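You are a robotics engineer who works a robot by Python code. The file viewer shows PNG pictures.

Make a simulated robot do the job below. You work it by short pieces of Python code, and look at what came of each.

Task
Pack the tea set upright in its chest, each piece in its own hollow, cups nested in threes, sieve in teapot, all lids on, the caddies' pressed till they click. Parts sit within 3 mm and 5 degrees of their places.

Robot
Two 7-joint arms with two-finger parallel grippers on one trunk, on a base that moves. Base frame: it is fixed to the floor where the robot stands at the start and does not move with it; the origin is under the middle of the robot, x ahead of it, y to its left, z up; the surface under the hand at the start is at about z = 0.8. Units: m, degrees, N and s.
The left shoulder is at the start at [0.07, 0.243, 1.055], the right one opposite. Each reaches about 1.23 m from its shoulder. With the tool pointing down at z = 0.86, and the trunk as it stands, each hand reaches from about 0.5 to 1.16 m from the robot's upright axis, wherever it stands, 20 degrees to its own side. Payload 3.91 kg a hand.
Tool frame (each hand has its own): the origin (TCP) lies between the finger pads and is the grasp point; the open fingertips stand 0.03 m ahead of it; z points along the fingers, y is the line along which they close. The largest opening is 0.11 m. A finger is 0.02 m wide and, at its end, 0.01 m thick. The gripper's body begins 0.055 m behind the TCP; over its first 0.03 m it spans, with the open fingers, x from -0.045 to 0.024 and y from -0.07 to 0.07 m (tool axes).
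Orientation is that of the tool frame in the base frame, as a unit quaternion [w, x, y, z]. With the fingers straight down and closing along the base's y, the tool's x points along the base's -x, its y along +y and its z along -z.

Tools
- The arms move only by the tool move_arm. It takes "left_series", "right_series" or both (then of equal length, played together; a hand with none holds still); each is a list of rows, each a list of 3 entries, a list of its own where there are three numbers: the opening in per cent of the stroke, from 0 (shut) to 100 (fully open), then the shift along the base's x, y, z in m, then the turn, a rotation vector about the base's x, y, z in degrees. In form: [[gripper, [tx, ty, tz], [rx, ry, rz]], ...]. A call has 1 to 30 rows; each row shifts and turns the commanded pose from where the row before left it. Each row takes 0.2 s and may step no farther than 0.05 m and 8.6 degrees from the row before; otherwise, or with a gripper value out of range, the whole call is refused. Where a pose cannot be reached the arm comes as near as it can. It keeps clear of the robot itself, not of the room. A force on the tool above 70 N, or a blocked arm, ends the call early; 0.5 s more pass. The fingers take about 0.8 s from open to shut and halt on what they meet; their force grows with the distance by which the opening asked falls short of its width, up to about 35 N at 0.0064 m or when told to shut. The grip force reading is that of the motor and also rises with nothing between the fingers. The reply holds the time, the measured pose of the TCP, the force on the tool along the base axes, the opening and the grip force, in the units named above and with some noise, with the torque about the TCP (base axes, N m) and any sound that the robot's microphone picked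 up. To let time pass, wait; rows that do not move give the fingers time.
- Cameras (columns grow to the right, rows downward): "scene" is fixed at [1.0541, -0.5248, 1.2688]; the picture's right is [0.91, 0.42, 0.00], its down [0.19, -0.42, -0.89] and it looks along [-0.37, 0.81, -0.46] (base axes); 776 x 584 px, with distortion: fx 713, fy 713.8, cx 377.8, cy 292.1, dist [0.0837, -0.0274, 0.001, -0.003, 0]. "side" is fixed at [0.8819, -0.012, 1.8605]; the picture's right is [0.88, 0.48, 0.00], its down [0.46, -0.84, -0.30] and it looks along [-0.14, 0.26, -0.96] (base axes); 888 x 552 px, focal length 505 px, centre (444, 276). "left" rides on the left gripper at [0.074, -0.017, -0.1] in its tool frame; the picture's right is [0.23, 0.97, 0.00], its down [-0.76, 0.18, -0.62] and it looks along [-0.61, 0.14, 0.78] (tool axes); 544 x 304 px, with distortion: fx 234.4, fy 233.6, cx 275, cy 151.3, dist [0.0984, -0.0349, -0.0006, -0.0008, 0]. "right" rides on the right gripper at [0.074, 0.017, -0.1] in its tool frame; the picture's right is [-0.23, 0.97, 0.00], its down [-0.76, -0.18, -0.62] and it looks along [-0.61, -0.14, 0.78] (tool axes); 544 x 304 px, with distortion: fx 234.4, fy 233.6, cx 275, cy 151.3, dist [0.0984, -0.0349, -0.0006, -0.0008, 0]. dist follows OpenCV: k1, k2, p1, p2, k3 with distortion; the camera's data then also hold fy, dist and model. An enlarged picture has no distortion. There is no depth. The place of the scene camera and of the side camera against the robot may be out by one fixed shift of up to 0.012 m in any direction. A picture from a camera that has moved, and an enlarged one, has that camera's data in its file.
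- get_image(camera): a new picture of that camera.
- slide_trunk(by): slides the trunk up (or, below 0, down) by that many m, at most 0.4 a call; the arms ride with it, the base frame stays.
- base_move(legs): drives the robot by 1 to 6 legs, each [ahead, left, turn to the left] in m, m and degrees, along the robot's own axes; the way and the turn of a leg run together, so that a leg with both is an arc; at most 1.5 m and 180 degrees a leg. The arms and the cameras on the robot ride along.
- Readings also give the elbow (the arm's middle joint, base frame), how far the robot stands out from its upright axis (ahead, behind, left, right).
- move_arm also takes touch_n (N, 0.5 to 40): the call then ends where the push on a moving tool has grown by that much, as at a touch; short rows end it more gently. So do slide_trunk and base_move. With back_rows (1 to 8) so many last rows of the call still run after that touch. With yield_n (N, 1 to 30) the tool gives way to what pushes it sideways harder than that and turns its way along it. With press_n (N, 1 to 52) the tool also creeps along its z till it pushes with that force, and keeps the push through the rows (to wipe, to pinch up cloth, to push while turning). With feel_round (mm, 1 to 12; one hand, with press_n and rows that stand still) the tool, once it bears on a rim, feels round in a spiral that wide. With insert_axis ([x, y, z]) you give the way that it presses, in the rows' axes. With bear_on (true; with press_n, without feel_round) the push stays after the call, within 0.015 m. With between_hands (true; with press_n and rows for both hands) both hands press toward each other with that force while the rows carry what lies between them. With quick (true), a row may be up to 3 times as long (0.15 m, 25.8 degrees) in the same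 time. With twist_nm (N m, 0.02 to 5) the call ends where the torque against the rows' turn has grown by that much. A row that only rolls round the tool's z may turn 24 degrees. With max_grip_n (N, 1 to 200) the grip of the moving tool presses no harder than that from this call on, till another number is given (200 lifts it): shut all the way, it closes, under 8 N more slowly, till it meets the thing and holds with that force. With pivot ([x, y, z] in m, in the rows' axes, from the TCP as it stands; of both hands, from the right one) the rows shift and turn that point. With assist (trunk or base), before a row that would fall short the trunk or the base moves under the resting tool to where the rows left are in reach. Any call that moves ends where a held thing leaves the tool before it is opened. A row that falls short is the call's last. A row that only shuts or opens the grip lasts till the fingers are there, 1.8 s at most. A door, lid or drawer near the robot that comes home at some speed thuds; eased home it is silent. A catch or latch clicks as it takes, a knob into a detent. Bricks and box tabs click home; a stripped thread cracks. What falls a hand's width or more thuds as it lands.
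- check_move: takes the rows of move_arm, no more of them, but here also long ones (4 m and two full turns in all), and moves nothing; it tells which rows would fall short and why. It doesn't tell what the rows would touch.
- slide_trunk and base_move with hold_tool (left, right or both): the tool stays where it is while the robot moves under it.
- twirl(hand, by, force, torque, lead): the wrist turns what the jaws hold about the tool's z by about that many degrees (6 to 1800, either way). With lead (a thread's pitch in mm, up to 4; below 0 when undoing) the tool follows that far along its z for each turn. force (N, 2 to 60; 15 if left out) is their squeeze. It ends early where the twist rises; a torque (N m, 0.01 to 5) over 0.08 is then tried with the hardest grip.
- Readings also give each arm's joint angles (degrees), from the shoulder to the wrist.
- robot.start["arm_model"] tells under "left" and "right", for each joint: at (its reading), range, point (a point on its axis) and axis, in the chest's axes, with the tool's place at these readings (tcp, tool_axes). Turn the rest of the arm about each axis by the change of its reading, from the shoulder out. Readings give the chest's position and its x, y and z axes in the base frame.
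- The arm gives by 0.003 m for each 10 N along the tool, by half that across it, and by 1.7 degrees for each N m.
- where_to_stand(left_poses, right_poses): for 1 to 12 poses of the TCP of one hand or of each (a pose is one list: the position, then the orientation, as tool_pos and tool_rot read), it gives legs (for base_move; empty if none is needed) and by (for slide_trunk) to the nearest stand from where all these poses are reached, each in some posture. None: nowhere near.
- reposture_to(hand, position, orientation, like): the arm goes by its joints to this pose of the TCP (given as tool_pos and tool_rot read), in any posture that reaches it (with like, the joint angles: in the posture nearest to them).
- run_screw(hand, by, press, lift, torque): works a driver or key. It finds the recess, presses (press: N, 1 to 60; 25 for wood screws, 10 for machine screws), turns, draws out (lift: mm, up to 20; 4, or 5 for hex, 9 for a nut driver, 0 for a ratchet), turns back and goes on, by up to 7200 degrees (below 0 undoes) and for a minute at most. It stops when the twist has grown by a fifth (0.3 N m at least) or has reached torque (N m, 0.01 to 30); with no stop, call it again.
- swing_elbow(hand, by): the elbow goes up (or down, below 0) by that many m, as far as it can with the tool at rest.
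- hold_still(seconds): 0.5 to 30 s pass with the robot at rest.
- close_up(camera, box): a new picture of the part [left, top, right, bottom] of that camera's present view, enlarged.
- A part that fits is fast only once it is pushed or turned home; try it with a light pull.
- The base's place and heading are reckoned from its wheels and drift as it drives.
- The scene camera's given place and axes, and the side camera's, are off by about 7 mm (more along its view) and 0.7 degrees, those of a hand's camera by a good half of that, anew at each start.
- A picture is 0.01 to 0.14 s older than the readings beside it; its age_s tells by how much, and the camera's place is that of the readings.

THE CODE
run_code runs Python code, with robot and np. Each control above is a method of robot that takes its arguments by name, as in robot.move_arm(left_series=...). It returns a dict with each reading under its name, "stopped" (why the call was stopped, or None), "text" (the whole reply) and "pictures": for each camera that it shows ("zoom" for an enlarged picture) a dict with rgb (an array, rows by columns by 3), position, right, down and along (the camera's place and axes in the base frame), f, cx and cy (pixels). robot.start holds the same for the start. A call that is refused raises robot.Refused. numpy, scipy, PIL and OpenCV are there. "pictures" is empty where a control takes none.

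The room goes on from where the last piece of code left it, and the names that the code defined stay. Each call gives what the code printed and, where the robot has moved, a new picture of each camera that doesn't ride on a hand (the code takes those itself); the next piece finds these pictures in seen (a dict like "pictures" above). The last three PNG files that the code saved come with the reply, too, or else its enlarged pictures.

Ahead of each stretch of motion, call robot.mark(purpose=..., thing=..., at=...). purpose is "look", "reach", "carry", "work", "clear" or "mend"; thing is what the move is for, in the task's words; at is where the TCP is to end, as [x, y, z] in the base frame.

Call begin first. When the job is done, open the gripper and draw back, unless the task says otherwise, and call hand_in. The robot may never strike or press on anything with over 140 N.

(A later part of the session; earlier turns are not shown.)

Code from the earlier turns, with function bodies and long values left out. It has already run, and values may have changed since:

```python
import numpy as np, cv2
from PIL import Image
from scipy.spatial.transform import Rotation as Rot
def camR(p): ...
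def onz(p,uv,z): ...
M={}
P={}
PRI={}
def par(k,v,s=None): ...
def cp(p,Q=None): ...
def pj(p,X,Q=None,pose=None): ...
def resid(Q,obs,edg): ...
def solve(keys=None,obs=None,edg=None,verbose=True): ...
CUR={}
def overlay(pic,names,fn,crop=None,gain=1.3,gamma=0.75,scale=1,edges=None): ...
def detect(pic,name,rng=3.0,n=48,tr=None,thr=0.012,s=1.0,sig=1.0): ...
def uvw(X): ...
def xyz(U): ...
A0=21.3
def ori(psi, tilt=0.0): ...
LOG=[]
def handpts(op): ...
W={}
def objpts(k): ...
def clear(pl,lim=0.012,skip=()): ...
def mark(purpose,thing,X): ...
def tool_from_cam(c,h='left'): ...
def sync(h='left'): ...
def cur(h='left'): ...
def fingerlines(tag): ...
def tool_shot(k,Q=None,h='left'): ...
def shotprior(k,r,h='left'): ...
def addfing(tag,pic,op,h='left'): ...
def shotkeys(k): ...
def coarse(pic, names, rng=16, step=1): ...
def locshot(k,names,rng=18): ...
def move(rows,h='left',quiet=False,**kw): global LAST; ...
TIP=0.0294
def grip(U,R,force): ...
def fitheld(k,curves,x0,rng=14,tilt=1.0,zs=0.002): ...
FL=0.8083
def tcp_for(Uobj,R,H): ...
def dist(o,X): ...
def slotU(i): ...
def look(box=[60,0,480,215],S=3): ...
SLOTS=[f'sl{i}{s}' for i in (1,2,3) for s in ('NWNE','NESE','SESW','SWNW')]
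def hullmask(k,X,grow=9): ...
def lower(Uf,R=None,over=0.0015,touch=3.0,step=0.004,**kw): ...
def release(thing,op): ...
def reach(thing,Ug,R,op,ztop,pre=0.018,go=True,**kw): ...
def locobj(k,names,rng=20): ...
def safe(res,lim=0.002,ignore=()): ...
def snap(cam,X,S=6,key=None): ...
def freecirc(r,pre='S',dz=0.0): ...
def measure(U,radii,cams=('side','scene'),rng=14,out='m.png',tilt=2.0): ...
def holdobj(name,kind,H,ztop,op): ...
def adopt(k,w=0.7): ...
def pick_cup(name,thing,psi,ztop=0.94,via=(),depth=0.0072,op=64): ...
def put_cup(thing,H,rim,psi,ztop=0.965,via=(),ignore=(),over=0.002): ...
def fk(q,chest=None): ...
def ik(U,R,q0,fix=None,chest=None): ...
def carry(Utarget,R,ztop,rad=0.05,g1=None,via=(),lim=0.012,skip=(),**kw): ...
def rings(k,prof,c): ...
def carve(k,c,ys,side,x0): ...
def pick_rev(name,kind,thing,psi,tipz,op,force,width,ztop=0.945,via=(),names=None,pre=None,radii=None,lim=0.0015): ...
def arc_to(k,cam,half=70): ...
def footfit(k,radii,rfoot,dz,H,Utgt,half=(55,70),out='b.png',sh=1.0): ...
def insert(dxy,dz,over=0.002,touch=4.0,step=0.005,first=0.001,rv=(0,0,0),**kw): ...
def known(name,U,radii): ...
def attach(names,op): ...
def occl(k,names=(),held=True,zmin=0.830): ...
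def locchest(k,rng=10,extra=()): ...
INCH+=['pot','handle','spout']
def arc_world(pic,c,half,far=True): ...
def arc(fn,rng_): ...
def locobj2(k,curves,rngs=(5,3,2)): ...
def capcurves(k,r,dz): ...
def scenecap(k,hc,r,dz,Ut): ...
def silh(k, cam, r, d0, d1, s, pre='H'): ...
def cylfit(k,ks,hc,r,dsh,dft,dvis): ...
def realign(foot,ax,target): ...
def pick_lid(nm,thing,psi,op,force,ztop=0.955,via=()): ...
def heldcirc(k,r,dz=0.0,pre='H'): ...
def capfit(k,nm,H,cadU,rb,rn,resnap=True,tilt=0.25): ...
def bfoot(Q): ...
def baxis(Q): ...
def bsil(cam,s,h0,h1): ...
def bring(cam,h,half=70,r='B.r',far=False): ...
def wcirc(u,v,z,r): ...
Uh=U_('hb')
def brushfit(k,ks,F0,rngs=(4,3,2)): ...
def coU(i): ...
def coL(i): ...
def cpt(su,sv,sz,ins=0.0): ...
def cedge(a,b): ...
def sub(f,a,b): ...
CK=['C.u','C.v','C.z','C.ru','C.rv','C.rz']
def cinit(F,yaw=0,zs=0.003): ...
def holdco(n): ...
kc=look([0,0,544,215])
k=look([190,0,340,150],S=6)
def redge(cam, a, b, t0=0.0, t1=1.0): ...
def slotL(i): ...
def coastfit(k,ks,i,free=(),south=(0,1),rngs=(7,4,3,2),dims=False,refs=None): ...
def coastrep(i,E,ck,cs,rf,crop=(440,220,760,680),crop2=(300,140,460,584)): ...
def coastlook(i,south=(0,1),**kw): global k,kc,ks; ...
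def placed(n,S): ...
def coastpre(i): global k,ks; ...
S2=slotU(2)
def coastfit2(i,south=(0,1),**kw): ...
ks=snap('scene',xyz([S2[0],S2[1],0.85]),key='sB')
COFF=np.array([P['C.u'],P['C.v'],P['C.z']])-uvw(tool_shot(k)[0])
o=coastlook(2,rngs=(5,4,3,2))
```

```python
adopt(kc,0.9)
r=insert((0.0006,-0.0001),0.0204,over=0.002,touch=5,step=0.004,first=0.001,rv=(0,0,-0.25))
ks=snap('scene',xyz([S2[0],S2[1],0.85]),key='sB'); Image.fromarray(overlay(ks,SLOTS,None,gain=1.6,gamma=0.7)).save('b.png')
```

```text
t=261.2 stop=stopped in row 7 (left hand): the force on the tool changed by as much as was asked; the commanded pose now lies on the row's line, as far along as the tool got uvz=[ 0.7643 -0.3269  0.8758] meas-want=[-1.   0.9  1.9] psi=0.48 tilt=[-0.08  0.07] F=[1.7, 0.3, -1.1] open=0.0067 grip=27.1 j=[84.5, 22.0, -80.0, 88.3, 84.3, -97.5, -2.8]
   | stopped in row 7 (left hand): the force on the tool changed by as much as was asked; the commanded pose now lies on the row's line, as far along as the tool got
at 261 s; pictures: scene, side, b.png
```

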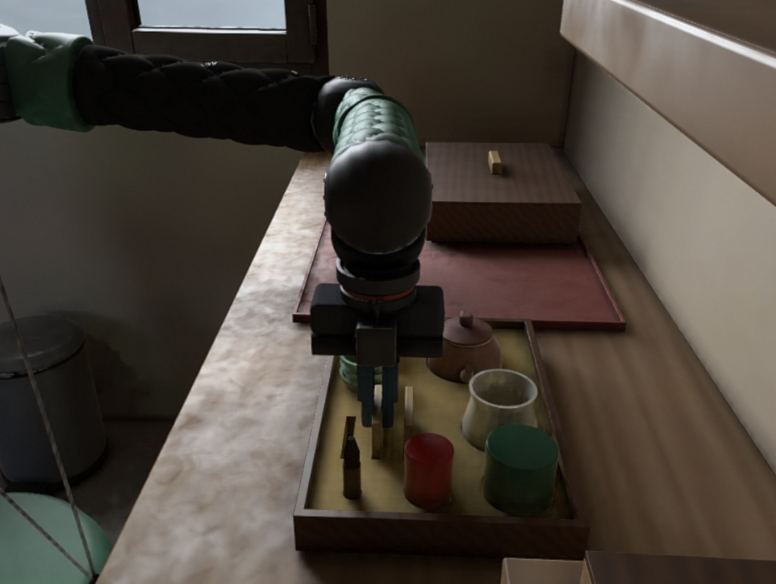

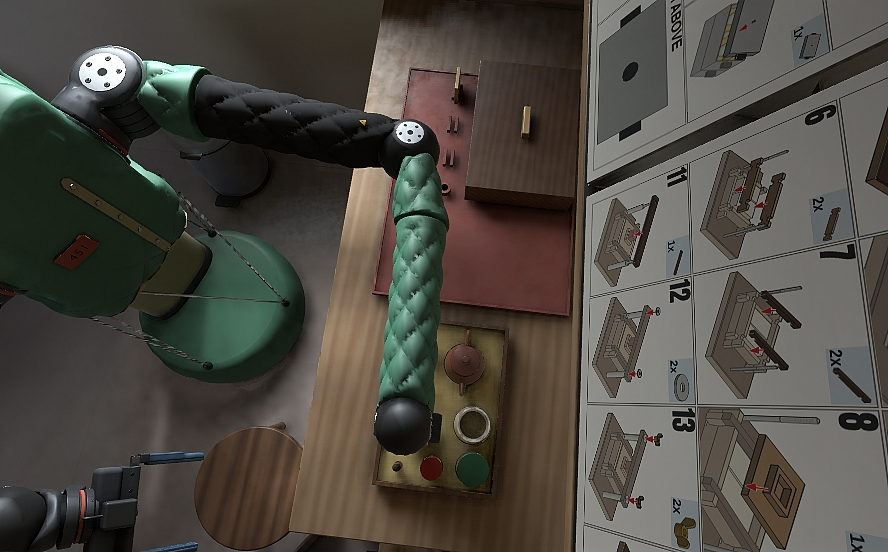

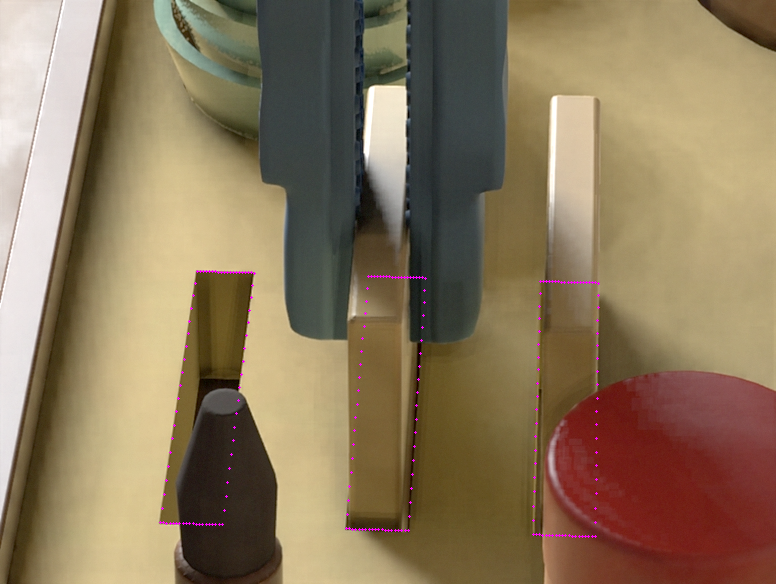

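```python
release('coaster',14); placed('co2',S2)
import re
def rd(t,n): return np.array(eval(re.search(n+r': (\[.*?\])',t).group(1)))
L=[(uvw(rd(t,'left_tool_pos')),uvw(rd(t,'left_elbow')),rd(t,'left_joint angles')) for t in LOG if 'left_elbow' in t]
for a,b,j in sorted(L,key=lambda x:-x[1][1])[:8]: print(a,b,j)
print(W['wall'])
Uc=coU(3); Ug=np.array([Uc[0],Uc[1],0.8735])
pl=reach('coaster',Ug,ori(0.1),24,0.930,pre=0.030,go=False,rad=0.03,gwin=(0.08,0.2))
res=clear(pl); safe(res,0.002,ignore=('co2',))
print(robot.check_move(left_series=pl['rows'])['text'])
```

```text
t=261.9 stop=None uvz=[ 0.7643 -0.3269  0.8758] meas-want=[-0.1  0.   0.2] psi=0.38 tilt=[-0.09 -0.06] F=[0.0, -0.2, 0.6] open=0.0148 grip=0.0 j=[84.4, 22.1, -80.0, 88.4, 84.3, -97.4, -2.8]
[0.6943 0.4635 0.867 ] [0.2656 0.7306 1.0664] [ 83.3 103.3 -83.6 118.2  91.2 -89.   -1.7]
[0.6959 0.4672 0.8834] [0.2646 0.7304 1.0673] [ 84.5 103.5 -82.6 118.2  91.7 -90.8  -1.9]
[0.6946 0.3903 0.8864] [0.311  0.7199 1.0652] [ 78.2  98.5 -75.7 122.   92.9 -91.    7.2]
[0.6957 0.3898 0.8681] [0.3105 0.7191 1.0685] [ 76.8  98.6 -76.6 121.9  91.9 -88.9   6.9]
[0.7664 0.3576 0.9031] [0.3868 0.6907 1.0542] [ 75.7  89.6 -70.5 114.   92.  -94.6 -44.5]
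[0.7658 0.3616 0.8761] [0.3839 0.6902 1.0576] [ 73.6  90.2 -71.6 114.   90.9 -91.6 -45.1]
[0.7032 0.2967 0.8424] [0.3879 0.6894 1.0484] [ 74.9  89.7 -76.4 124.1  89.1 -88.6 -24.4]
[0.7033 0.2955 0.8623] [0.3863 0.6883 1.0501] [ 76.5  89.7 -75.5 124.3  90.3 -90.5 -24.3]
('box', array([ 1.12, -2.  ,  0.  ]), array([1.4, 1. , 1.6]))
23 rows; near: hand-co1 3.1@1, hand-co2 3.2@1, hand-co3 10.4@23
every row is in reach
at 262 s; pictures: scene, side
```

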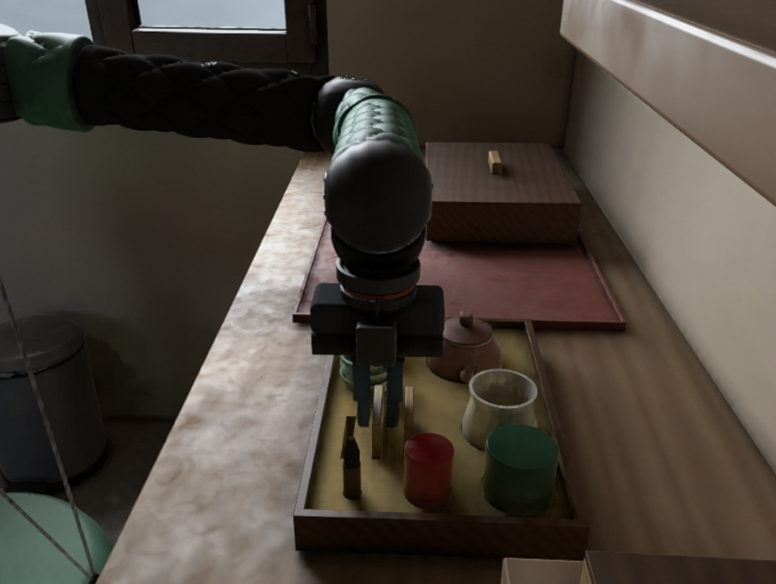

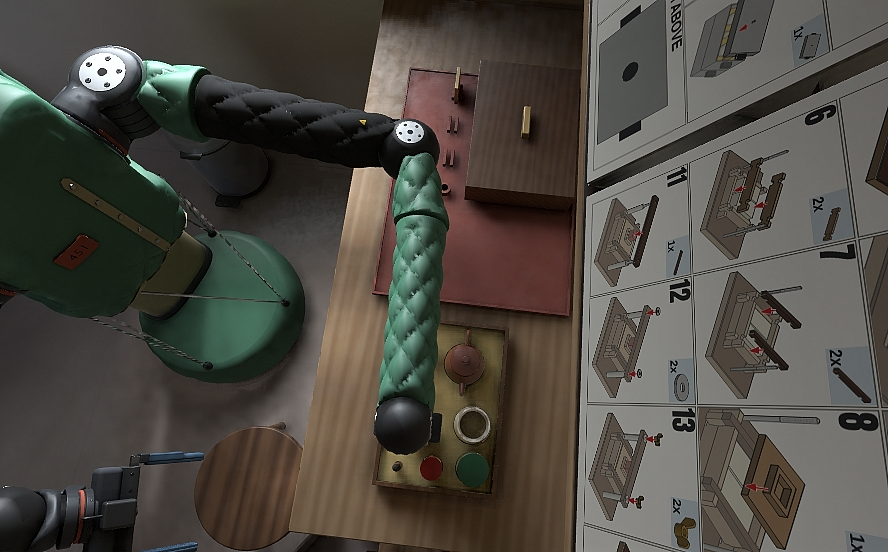

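```python
mark('reach','coaster',xyz(Ug)); r=move(pl['rows']); print(uvw(r['left_elbow']))
F=coastpre(3)
```

```text
t=267.7 stop=None uvz=[0.7642 0.4482 0.9039] meas-want=[-1.4 -2.3  0.4] psi=-0.08 tilt=[-0.23 -0.25] F=[0.2, -0.4, 0.1] open=0.0257 grip=0.0 j=[76.4, 96.0, -72.3, 110.2, 93.0, -93.1, -54.3]
[0.3331 0.7117 1.0657]
coaster [0.7649 0.4502 0.8081] rot [ 0.07  0.19 -0.08] hand [0.7641 0.4482 0.9026] vs est [-0.1  0.  -1.3] [(-0.0, 0.1), (-0.0, 0.3), (0.1, 0.3), (0.1, 0.4), (-0.1, 0.0), (-0.1, 1.5), (-0.2, 1.0), (0.7, 1.0)]
at 268 s; pictures: scene, side, a.png
```

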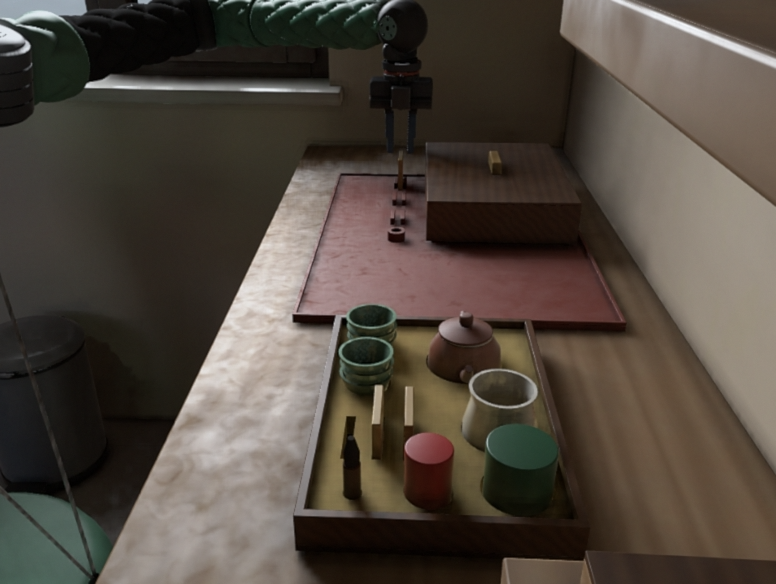

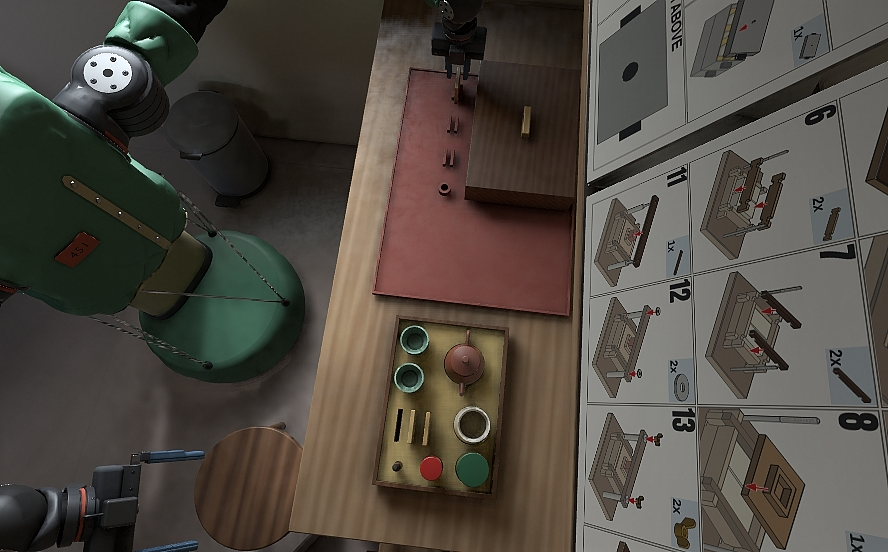

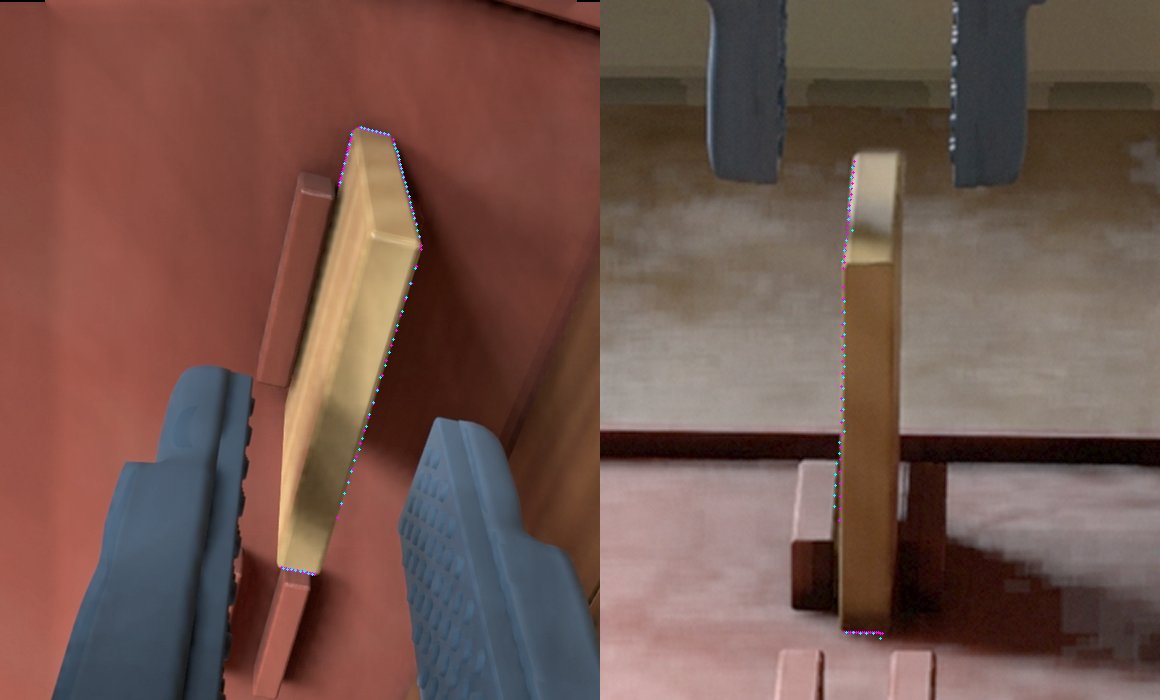

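```python
adopt(k,0.85)
Ug=np.array([F[0]+0.0002,F[1],0.8735]); mark('reach','coaster',xyz(Ug))
r=grip(Ug,ori(0.05),25)
assert 0.006<r['left_opening']<0.0085 and r['stopped'] is None
hz=holdco('co3'); S1=slotU(1); print(S1,hz)
Ut=np.array([S1[0],S1[1],0.8302+0.0040+hz])
pl=carry(Ut,ori(0.2),0.958,rad=0.035)
res=clear(pl); safe(res,0.002,ignore=('cos3','tray'))
mark('carry','coaster',xyz([S1[0],S1[1],FL+hz])); move(pl['rows'])
COFF=np.array([0,0,-hz])
kc=look([0,0,544,215]); Ec=locchest(kc)
k=look([190,0,340,150],S=6); ks=snap('scene',xyz([S1[0],S1[1],0.85]),key='sB')
for j in range(3): P[f'{k}.t{j}']=(camR(M[k])@(tool_shot(kc)[0]-tool_from_cam(M[k])[0]))[j]
Image.fromarray(overlay(k,SLOTS+['chiSWNW','choSWNW'],None,gain=1.3,gamma=0.8)).save('a.png');Image.fromarray(overlay(ks,SLOTS,None,gain=1.6,gamma=0.7)).save('b.png')
```

```text
5 rows; near: 
t=270.1 stop=None uvz=[0.7652 0.4502 0.8734] meas-want=[ 0.5 -0.  -0.5] psi=0.30 tilt=[0.24 0.21] F=[-1.4, -0.6, -1.1] open=0.0069 grip=26.4 j=[74.3, 96.0, -73.7, 110.2, 91.4, -89.7, -54.0]
[ 0.7367 -0.3296  0.8302] 0.0650825553531611
25 rows; near: held-cos3 -5.9@1, held-tray 1.7@1, held-foam 3.4@25, hand-co2 9.5@25
t=276.1 stop=None uvz=[ 0.74   -0.3272  0.9017] meas-want=[3.3 2.3 2.4] psi=0.04 tilt=[ 0.01 -0.17] F=[0.4, 0.2, -1.3] open=0.0069 grip=26.3 j=[87.3, 22.4, -81.6, 91.4, 87.3, -96.9, -0.2]
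L81 hand [ 0.7397 -0.328   0.9018] vs est mm [-0.2 -0.7  0.1] rms 0.28 109 sd [0.22 0.21 0.16]
at 276 s; pictures: scene, side, a.png, b.png
```

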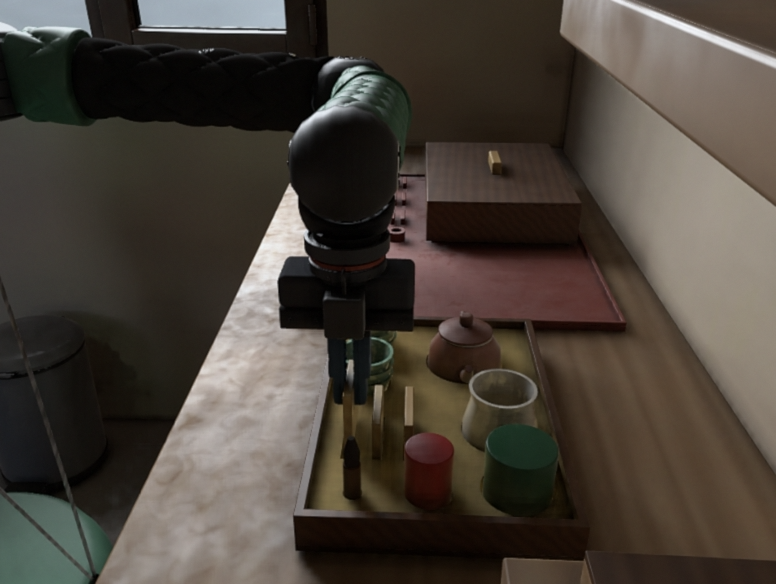

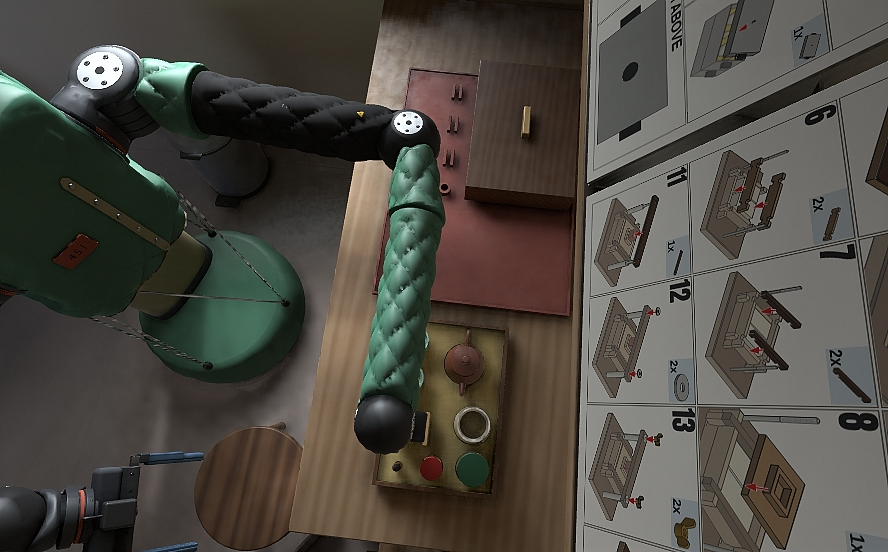

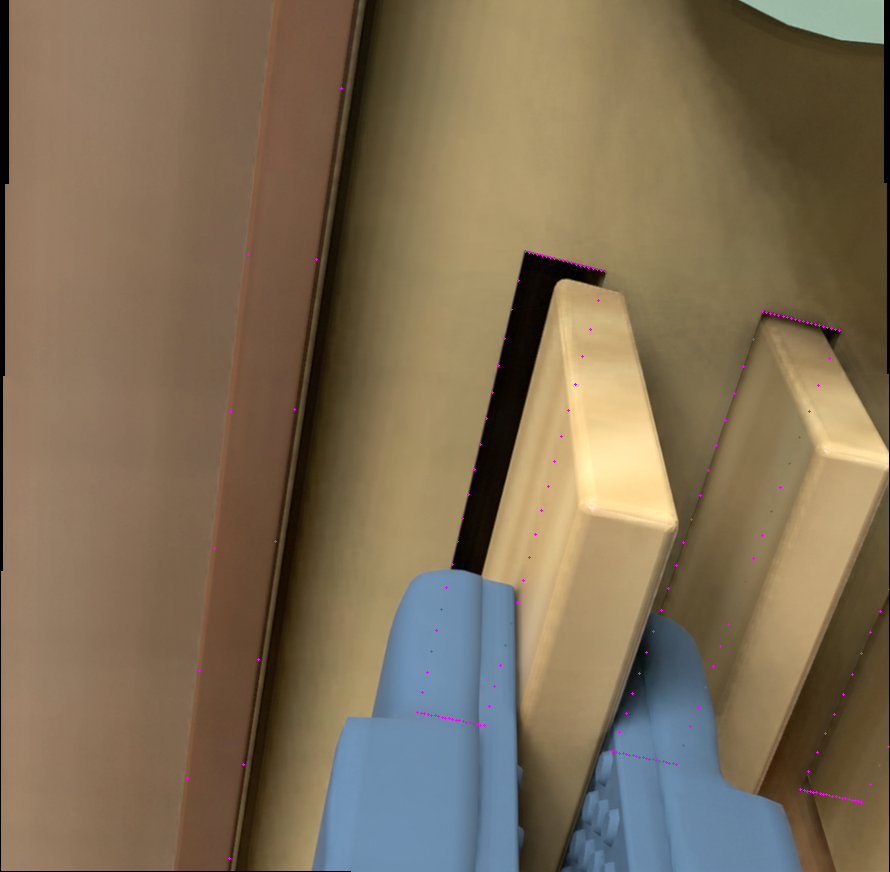

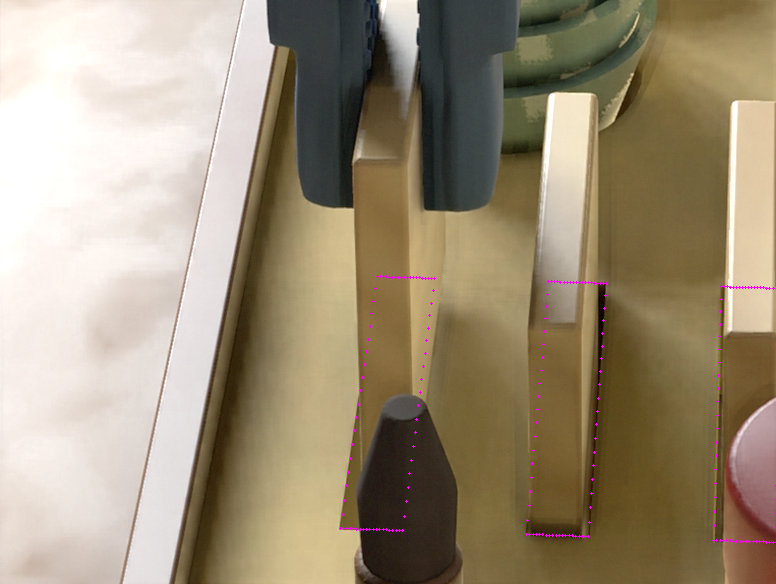

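```python
def coastfit1(F0=None,rngs=(6,4,3,2)):
    M[k]['mask']=~cv2.erode(M[k]['valid'].astype(np.uint8),np.ones((13,13))).astype(bool)
    for j in range(3): v=(camR(M[k])@(tool_shot(kc)[0]-tool_from_cam(M[k])[0]))[j]; par(f'{k}.t{j}',v,0.0004); P[f'{k}.r{j}']=0
    rf=[(CUR['sl1NWNE'],8),(sub(CUR['sl1SWNW'],0.42,1.0),16),(CUR['sl2NWNE'],8)]
    for r_ in (4,2.5,2):
        E0=[e for n,nn in rf for e in [detect(k,n,r_,n=nn)] if e]; solve(shotkeys(k),[],E0,False)
    p=uvw(tool_shot(k)[0]); cinit(p+COFF,0.1,zs=0.0015); PRI['C.ru']=(0,0.004)
    ck=[(redge(k,(-1,1,-1),(1,1,-1)),8),(redge(k,(1,1,-1),(1,1,1)),20),(redge(k,(1,1,1),(1,-1,1),0,0.22),12),(redge(k,(-1,1,-1),(-1,-1,-1),0,0.55),20)]
    def tS(Q,t):
        Rc=Rot.from_rotvec([Q['C.ru'],Q['C.rv'],Q['C.rz']]); return xyz(np.array([Q['C.u'],Q['C.v'],Q['C.z']])+Rc.apply(np.stack([(t-0.5)*0.005,np.full(len(t),-Q['C.l']+0.0002),np.full(len(t),Q['C.h']-0.0004)],1)))
    tS.closed=False
    cs=[(redge(ks,(-1,-1,-1),(-1,-1,1),0.4,0.8),20),(redge(ks,(1,1,-1),(1,-1,-1),0.05,0.5),12),(tS,6)]
    sh=coarse(k,[c for c,_ in ck],14,step=2); X=ck[1][0](P,np.array([0.5]))[0]; d=uvw(onz(cp(M[k]),pj(M[k],X,P)+sh,X[2])[0]-X); print('coarse',sh); P['C.u']+=d[0];P['C.v']+=d[1]
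    for r_ in rngs:
        E=E0+[e for n,nn in ck for e in [detect(k,n,r_,n=nn)] if e]+[e for n,nn in cs for e in [detect(ks,n,r_+(4 if n is tS else 0),n=nn)] if e]
        solve(CK,[],E,False)
    return E,ck,cs,rf
o=coastfit1(); d=coastrep(1,*o,crop2=(300,120,480,584))
```

```text
coarse [-4  2]
foot-slot mm [2.55 1.15 6.6 ] sd [0.02 0.05 0.08] rot deg [-0.2   0.16 -0.21] sd [0.07 0.03 0.04] slot yaw 0.2 hand [ 0.7397 -0.328   0.9018] dims [3.95, 29.7, 59.56]
[(-0.3, 0.2), (0.3, 0.3), (-0.2, 0.2), (0.1, 0.2), (-0.1, 0.1), (-0.7, 0.1), (-0.2, 0.3)]
at 276 s; pictures: a.png
```

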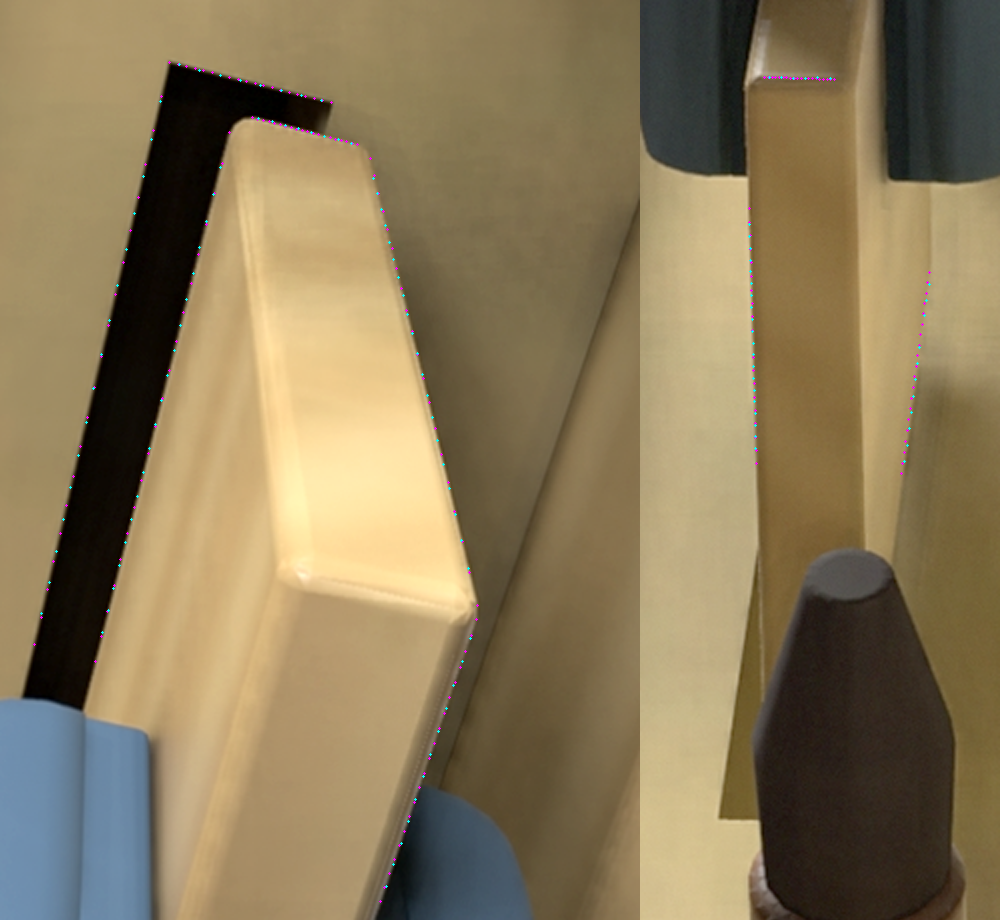

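```python
COFF=np.array([P['C.u'],P['C.v'],P['C.z']])-uvw(tool_shot(k)[0]); adopt(kc,0.9)
r=insert((-0.0022,-0.0011),0.0066+0.0219,over=0.002,touch=5,step=0.004,first=0.002,rv=(0,0,0.3))
ks=snap('scene',xyz([S1[0],S1[1],0.85]),key='sB'); Image.fromarray(overlay(ks,SLOTS,None,gain=1.6,gamma=0.7)).save('b.png')
```

```text
t=278.7 stop=stopped in row 9 (left hand): the force on the tool changed by as much as was asked; the commanded pose now lies on the row's line, as far along as the tool got uvz=[ 0.7366 -0.3281  0.8739] meas-want=[-1.   0.9  2.5] psi=0.35 tilt=[-0.21  0.02] F=[-0.3, -1.2, 1.3] open=0.0069 grip=25.7 j=[85.9, 22.4, -82.8, 91.5, 86.0, -95.4, 0.3]
   | stopped in row 9 (left hand): the force on the tool changed by as much as was asked; the commanded pose now lies on the row's line, as far along as the tool got
at 279 s; pictures: scene, side, b.png
```

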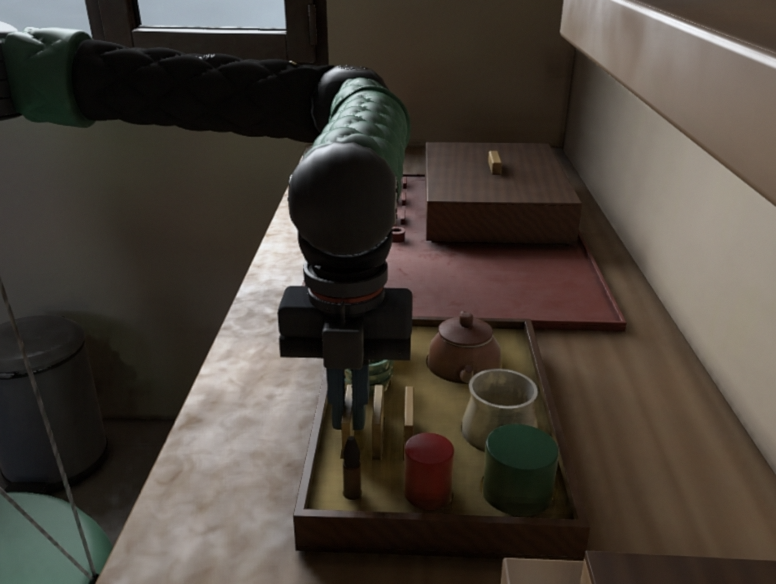

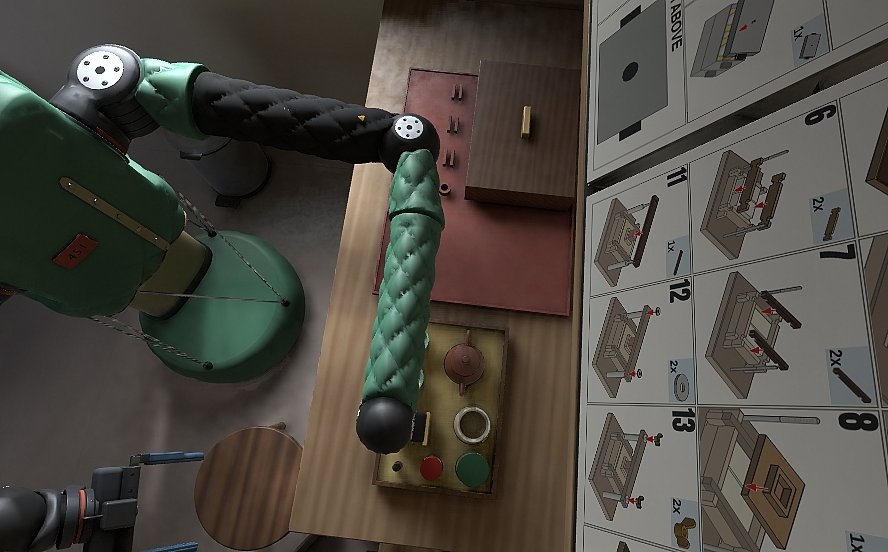

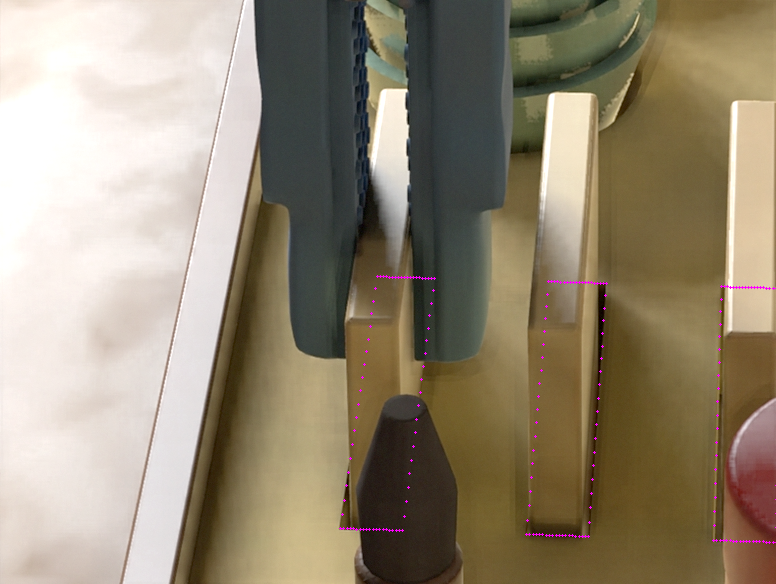

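```python
release('coaster',14); placed('co3',S1)
print(W['shelf'],W['shelf2'])
Ul=uvw([P['lid.x'],P['lid.y'],P['lid.z']]); print(Ul,np.degrees(P['lid.a'])-A0)
print(handpts(0.03).min(0),handpts(0.03).max(0))
Ug=np.array([Ul[0],Ul[1],0.8803+0.003+TIP])
pl=reach('chest lid',Ug,ori(-0.08),34,0.955,pre=0.027,go=False,rad=0.03,gwin=(0.1,0.25))
res=clear(pl,0.03)
print(uvw(pl['ps']).round(3)[[0,1,2,3,4,5,-5,-4,-3,-2,-1]])
print(robot.check_move(left_series=pl['rows'])['text'])
ks=snap('scene',xyz([Ul[0],Ul[1],0.89]),key='sB'); overlay(ks,[],'a.png',gain=1.8,gamma=0.7)
ks2=snap('side',xyz([Ul[0],Ul[1],0.89]),key='sC'); overlay(ks2,[],'b.png',gain=1.8,gamma=0.7)
```

```text
t=279.2 stop=None uvz=[ 0.7368 -0.3283  0.8735] meas-want=[ 1.2 -0.6 -1.4] psi=0.34 tilt=[-0.21  0.13] F=[1.2, -0.1, 0.2] open=0.0149 grip=0.1 j=[85.8, 22.3, -82.8, 91.5, 86.0, -95.4, 0.4]
('box', array([ 0.92, -0.55,  1.32]), array([1.4, 1. , 1.7])) ('box', array([ 0.83, -2.  ,  1.19]), array([ 1.4 , -0.52,  1.3 ]))
[0.9283 0.3322 0.8803] -0.07986586072648905
[-0.05   -0.07   -0.2368] [0.104 0.07  0.03 ]
22 rows; near: hand-co1 27.0@1, hand-co2 0.7@1, hand-co3 3.5@1, hand-wW 10.2@1, hand-foam 14.7@1, hand-lidh 12.6@22, hand-lid 28.7@22
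[[ 0.737 -0.328  0.874]
 [ 0.737 -0.328  0.88 ]
 [ 0.737 -0.328  0.897]
 [ 0.737 -0.328  0.925]
 [ 0.743 -0.308  0.954]
 [ 0.755 -0.266  0.955]
 [ 0.913  0.278  0.955]
 [ 0.92   0.305  0.955]
 [ 0.926  0.323  0.952]
 [ 0.928  0.332  0.944]
 [ 0.928  0.332  0.94 ]]
every row is in reach
at 279 s; pictures: scene, side, a.png, b.png
```

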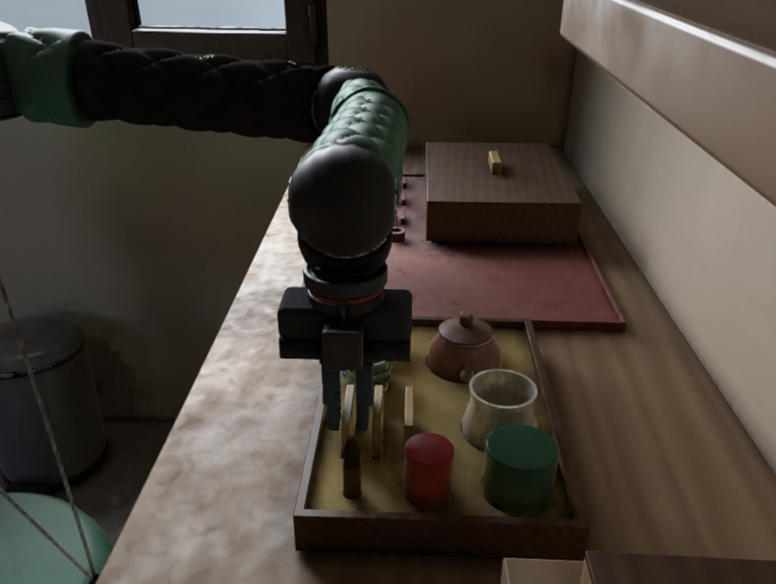

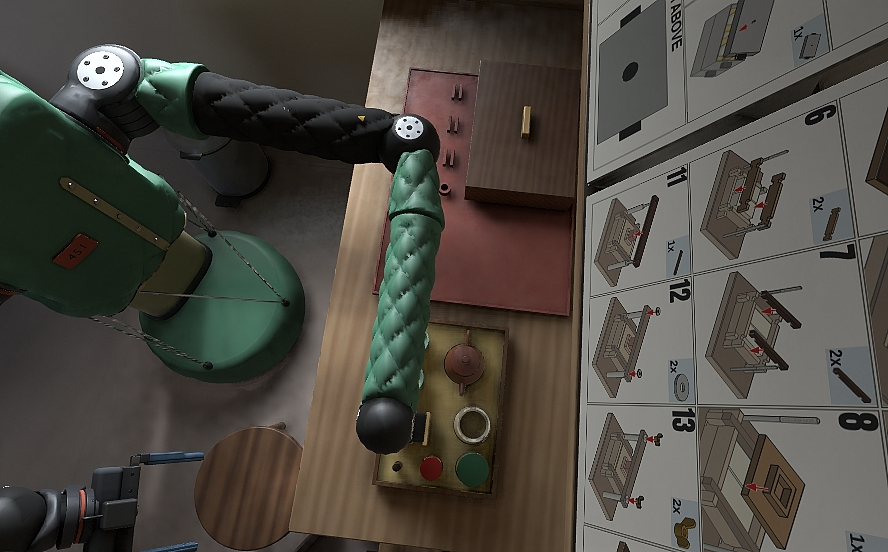

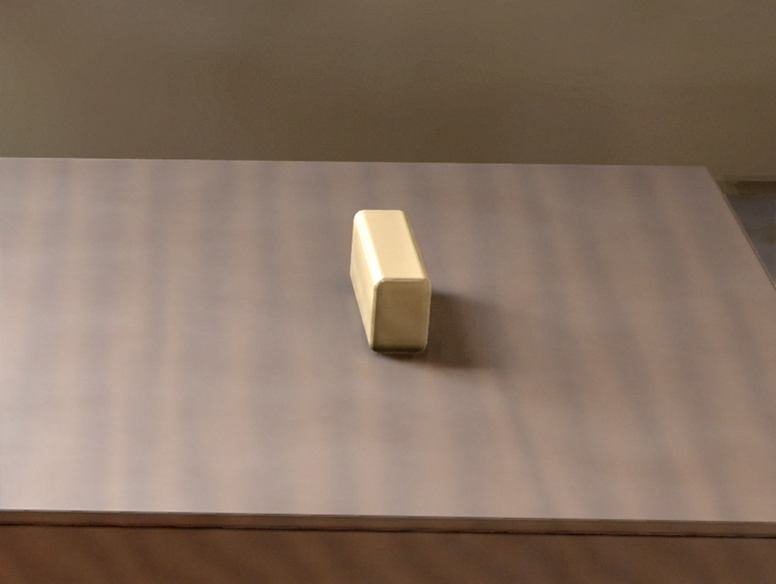

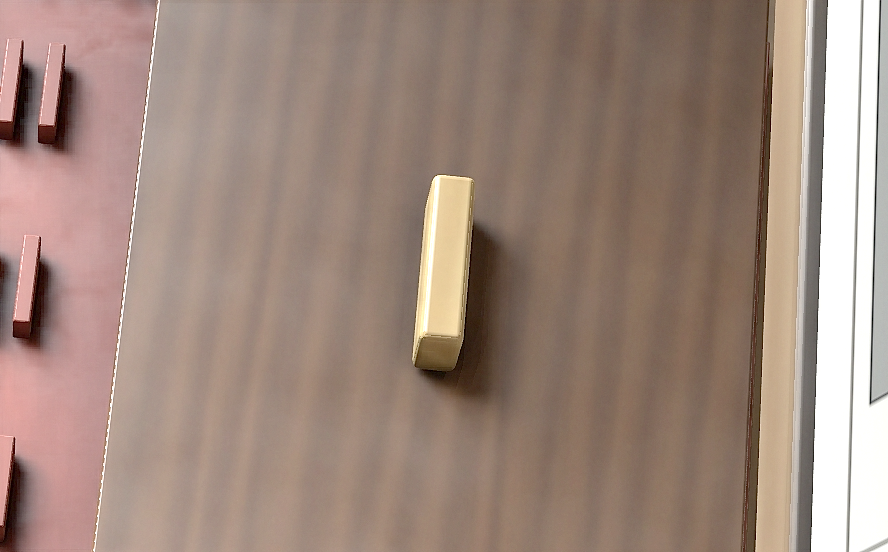

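```python
mark('reach','chest lid',xyz(Ug)); r=move(pl['rows']); print(uvw(r['left_elbow']))
Uch=uvw([P['ch.x'],P['ch.y'],0.84])
k1=snap('side',xyz(Uch),S=2.8,key='s1'); overlay(k1,[],'a.png',gain=1.5,gamma=0.7)
k2=snap('scene',xyz(Uch),S=2.2,key='s2'); overlay(k2,[],'b.png',gain=1.6,gamma=0.7)
k=look([0,0,544,230],S=2.5); overlay(k,['lidNWNE','lidNESE','lidSESW','lidSWNW'],'c.png',gain=1.5,gamma=0.7)
```

```text
t=284.5 stop=None uvz=[0.9259 0.333  0.9374] meas-want=[-2.4  0.7 -2.3] psi=-0.09 tilt=[ 0.26 -0.43] F=[0.5, 0.0, 0.4] open=0.0372 grip=0.1 j=[84.9, 74.2, -75.5, 91.4, 88.8, -98.7, -51.9]
[0.5086 0.6088 1.0527]
at 285 s; pictures: scene, side, a.png, b.png, c.png
```

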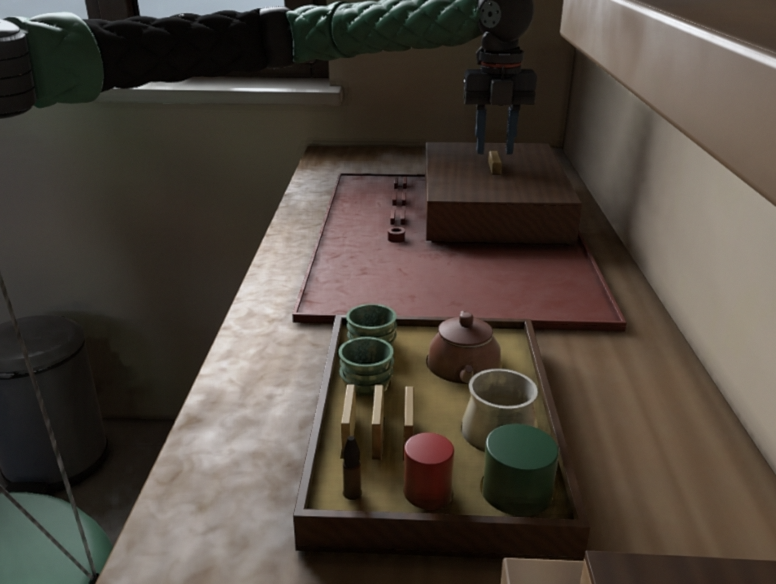

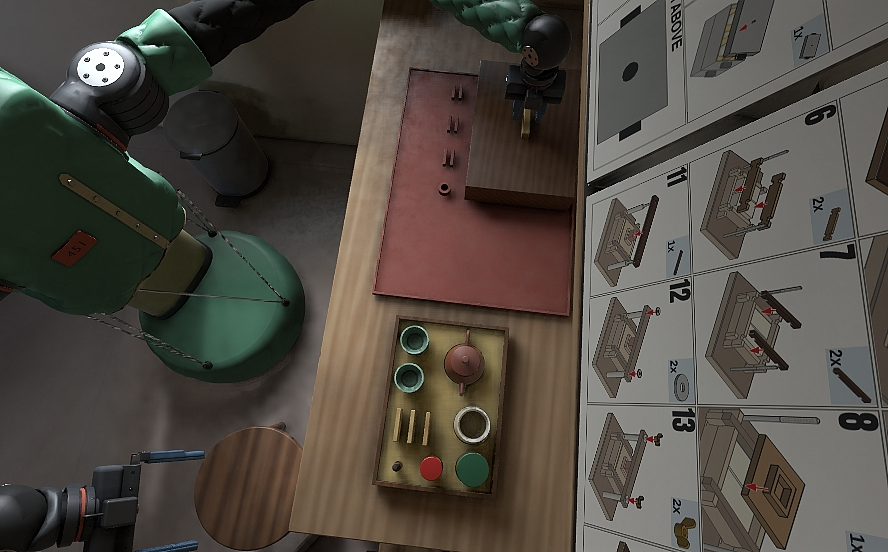

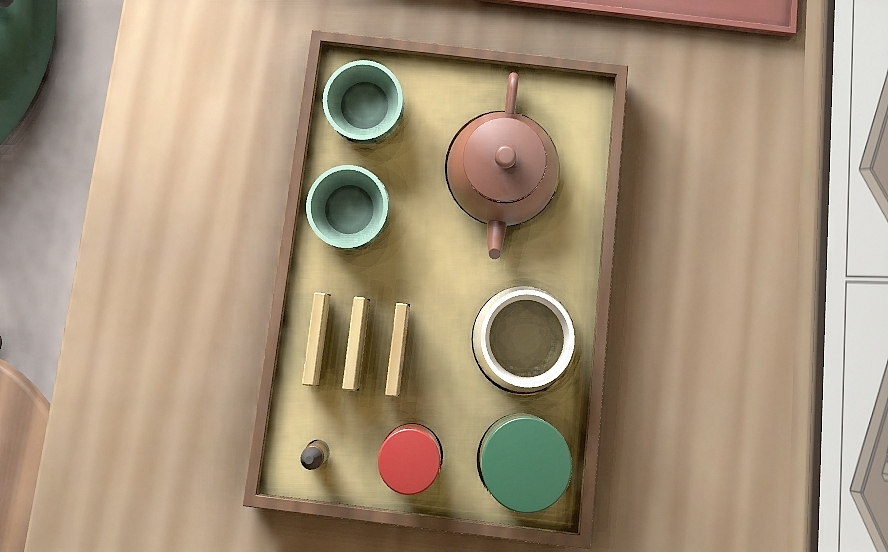

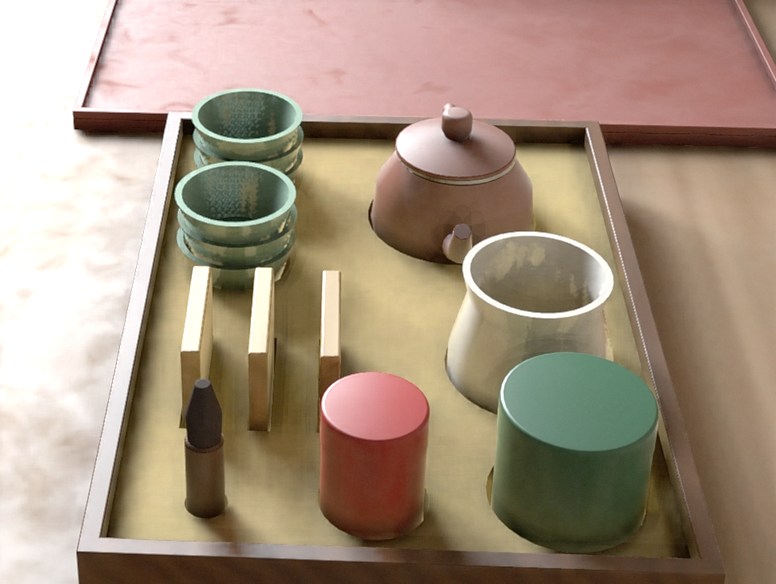

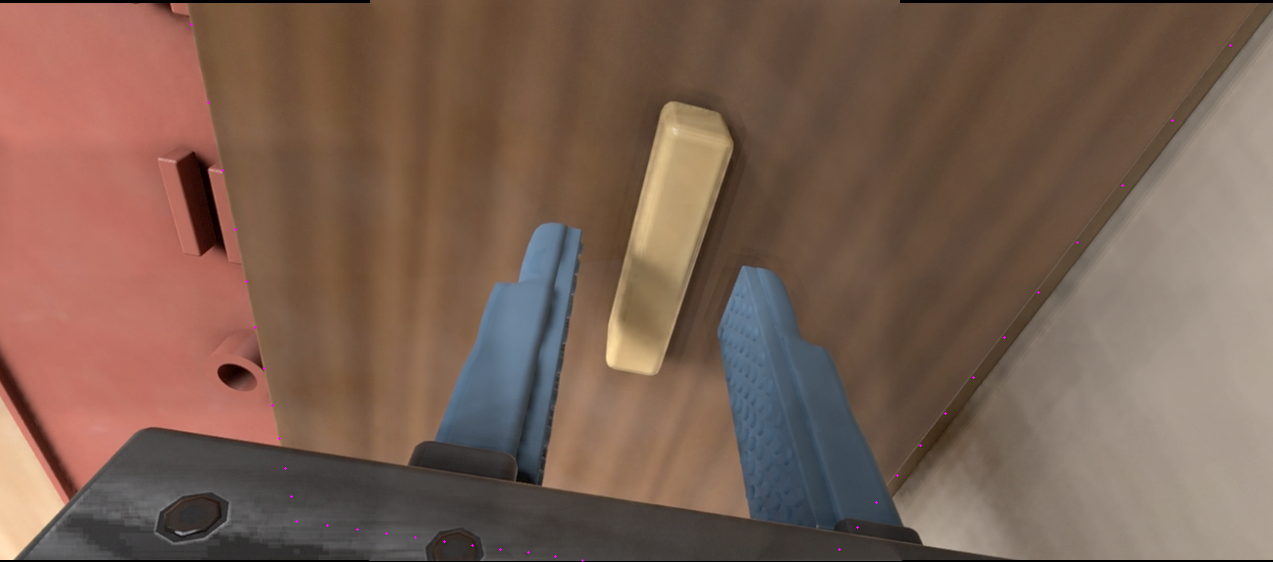

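```python
sS=snap('scene',xyz([0.765,-0.345,0.86]),S=5,key='s2'); sD=snap('side',xyz([0.765,-0.36,0.86]),key='s1')
ims=[]
for i in (1,2,3):
    S=slotU(i); cinit([S[0],S[1],FL],0.2,zs=0.0003)
    cs=[(sS,redge(sS,(-1,1,1),(1,1,1)),6),(sS,redge(sS,(-1,-1,1),(-1,1,1)),16),(sS,redge(sS,(-1,-1,-1),(-1,-1,1),0.7,0.95),8),(sD,redge(sD,(-1,-1,1),(-1,1,1)),16),(sD,redge(sD,(-1,-1,1),(1,-1,1)),6)]
    PRI['C.u']=(S[0],0.0005);PRI['C.v']=(S[1],0.0007)
    for r_ in (6,4,2.5):
        E=[e for c,n,nn in cs for e in [detect(c,n,r_,n=nn)] if e]; solve(CK,[],E,False)
    print(i,'off',((np.array([P[n] for n in CK[:3]])-[S[0],S[1],FL])*1000).round(1),'rot',np.degrees([P[n] for n in CK[3:]]).round(1),'rms',resid(P,[],E).std().round(2))
print(measure(np.array([Uh[0],Uh[1],0.8879]),[0.003],out=None,tilt=0.5,rng=8))
a=snap('scene',xyz([0.83,0.17,0.83]),key='sa'); b=snap('scene',xyz([1.03,0.17,0.83]),key='sb')
Image.fromarray(np.hstack([overlay(a,['lidSESW'],None,gain=2.5,gamma=0.6),overlay(b,['lidSESW'],None,gain=2.5,gamma=0.6)])).save('a.png')
Image.fromarray(overlay(sS,[],None,gain=1.4,gamma=0.8)).save('b.png')
for n in INCH:
    X=objpts(n); X=X[X[:,2]>0.832]
    if len(X): 
        q=Rot.from_rotvec([0,0,-(P['ch.a']-np.radians(A0))]).apply(X-Uch); m=[0.1085+q[:,0].min(),0.1085-q[:,0].max(),0.155+q[:,1].min(),0.155-q[:,1].max()]
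        print(n,(np.array(m)*1000).round(1),X[:,2].max().round(4))
```

```text
1 off [-0.1  0.9  0. ] rot [0.2 0.6 0.3] rms 0.35
2 off [-0.1  0.7  0.2] rot [-0.1 -0.4  0.4] rms 0.15
3 off [-0.7  0.2  0. ] rot [ 0.   0.9 -0.3] rms 0.48
measured [ 0.7468 -0.4044  0.8893] off mm [-0.1 -1.9  1.4] tilt [-1.9 -1.7] rms 1.14 126
[ 0.7468 -0.4044  0.8893]
cC [  9.5 151.5 164.5  89.5] 0.8443
cD [ 10.2 150.8 164.8  89.2] 0.8563
cE [  9.2 151.8 164.6  89.4] 0.8683
cB [ 10.9 150.1 238.6  15.4] 0.8443
cA [ 10.6 150.4 238.6  15.4] 0.8563
cF [ 11.1 149.9 238.2  15.8] 0.8683
jug [133.3  14.3  85.4 155.2] 0.8783
pot [102.7  36.3 195.3  36.7] 0.8663
handle [136.7  70.1 264.    7.9] 0.8643
spout [134.4  68.5 168.  105.9] 0.8663
sv [113.5  46.5 207.6  45.4] 0.8683
pl [112.9  46.9 207.5  45.3] 0.889
gc [146.9  12.7  13.  239.6] 0.8703
gl [146.7  12.5  12.8 239.4] 0.8755
rc [ 79.6  98.   15.1 255.5] 0.8703
rl [ 79.9  97.3  14.9 255.3] 0.8752
br [ 29.  173.   22.7 272.3] 0.8883
co1 [ 78.3 130.5  73.2 176.8] 0.8678
co2 [ 50.3 158.5  73.2 176.8] 0.8678
co3 [ 22.4 186.4  73.2 176.8] 0.8678
at 285 s; pictures: a.png, b.png
```

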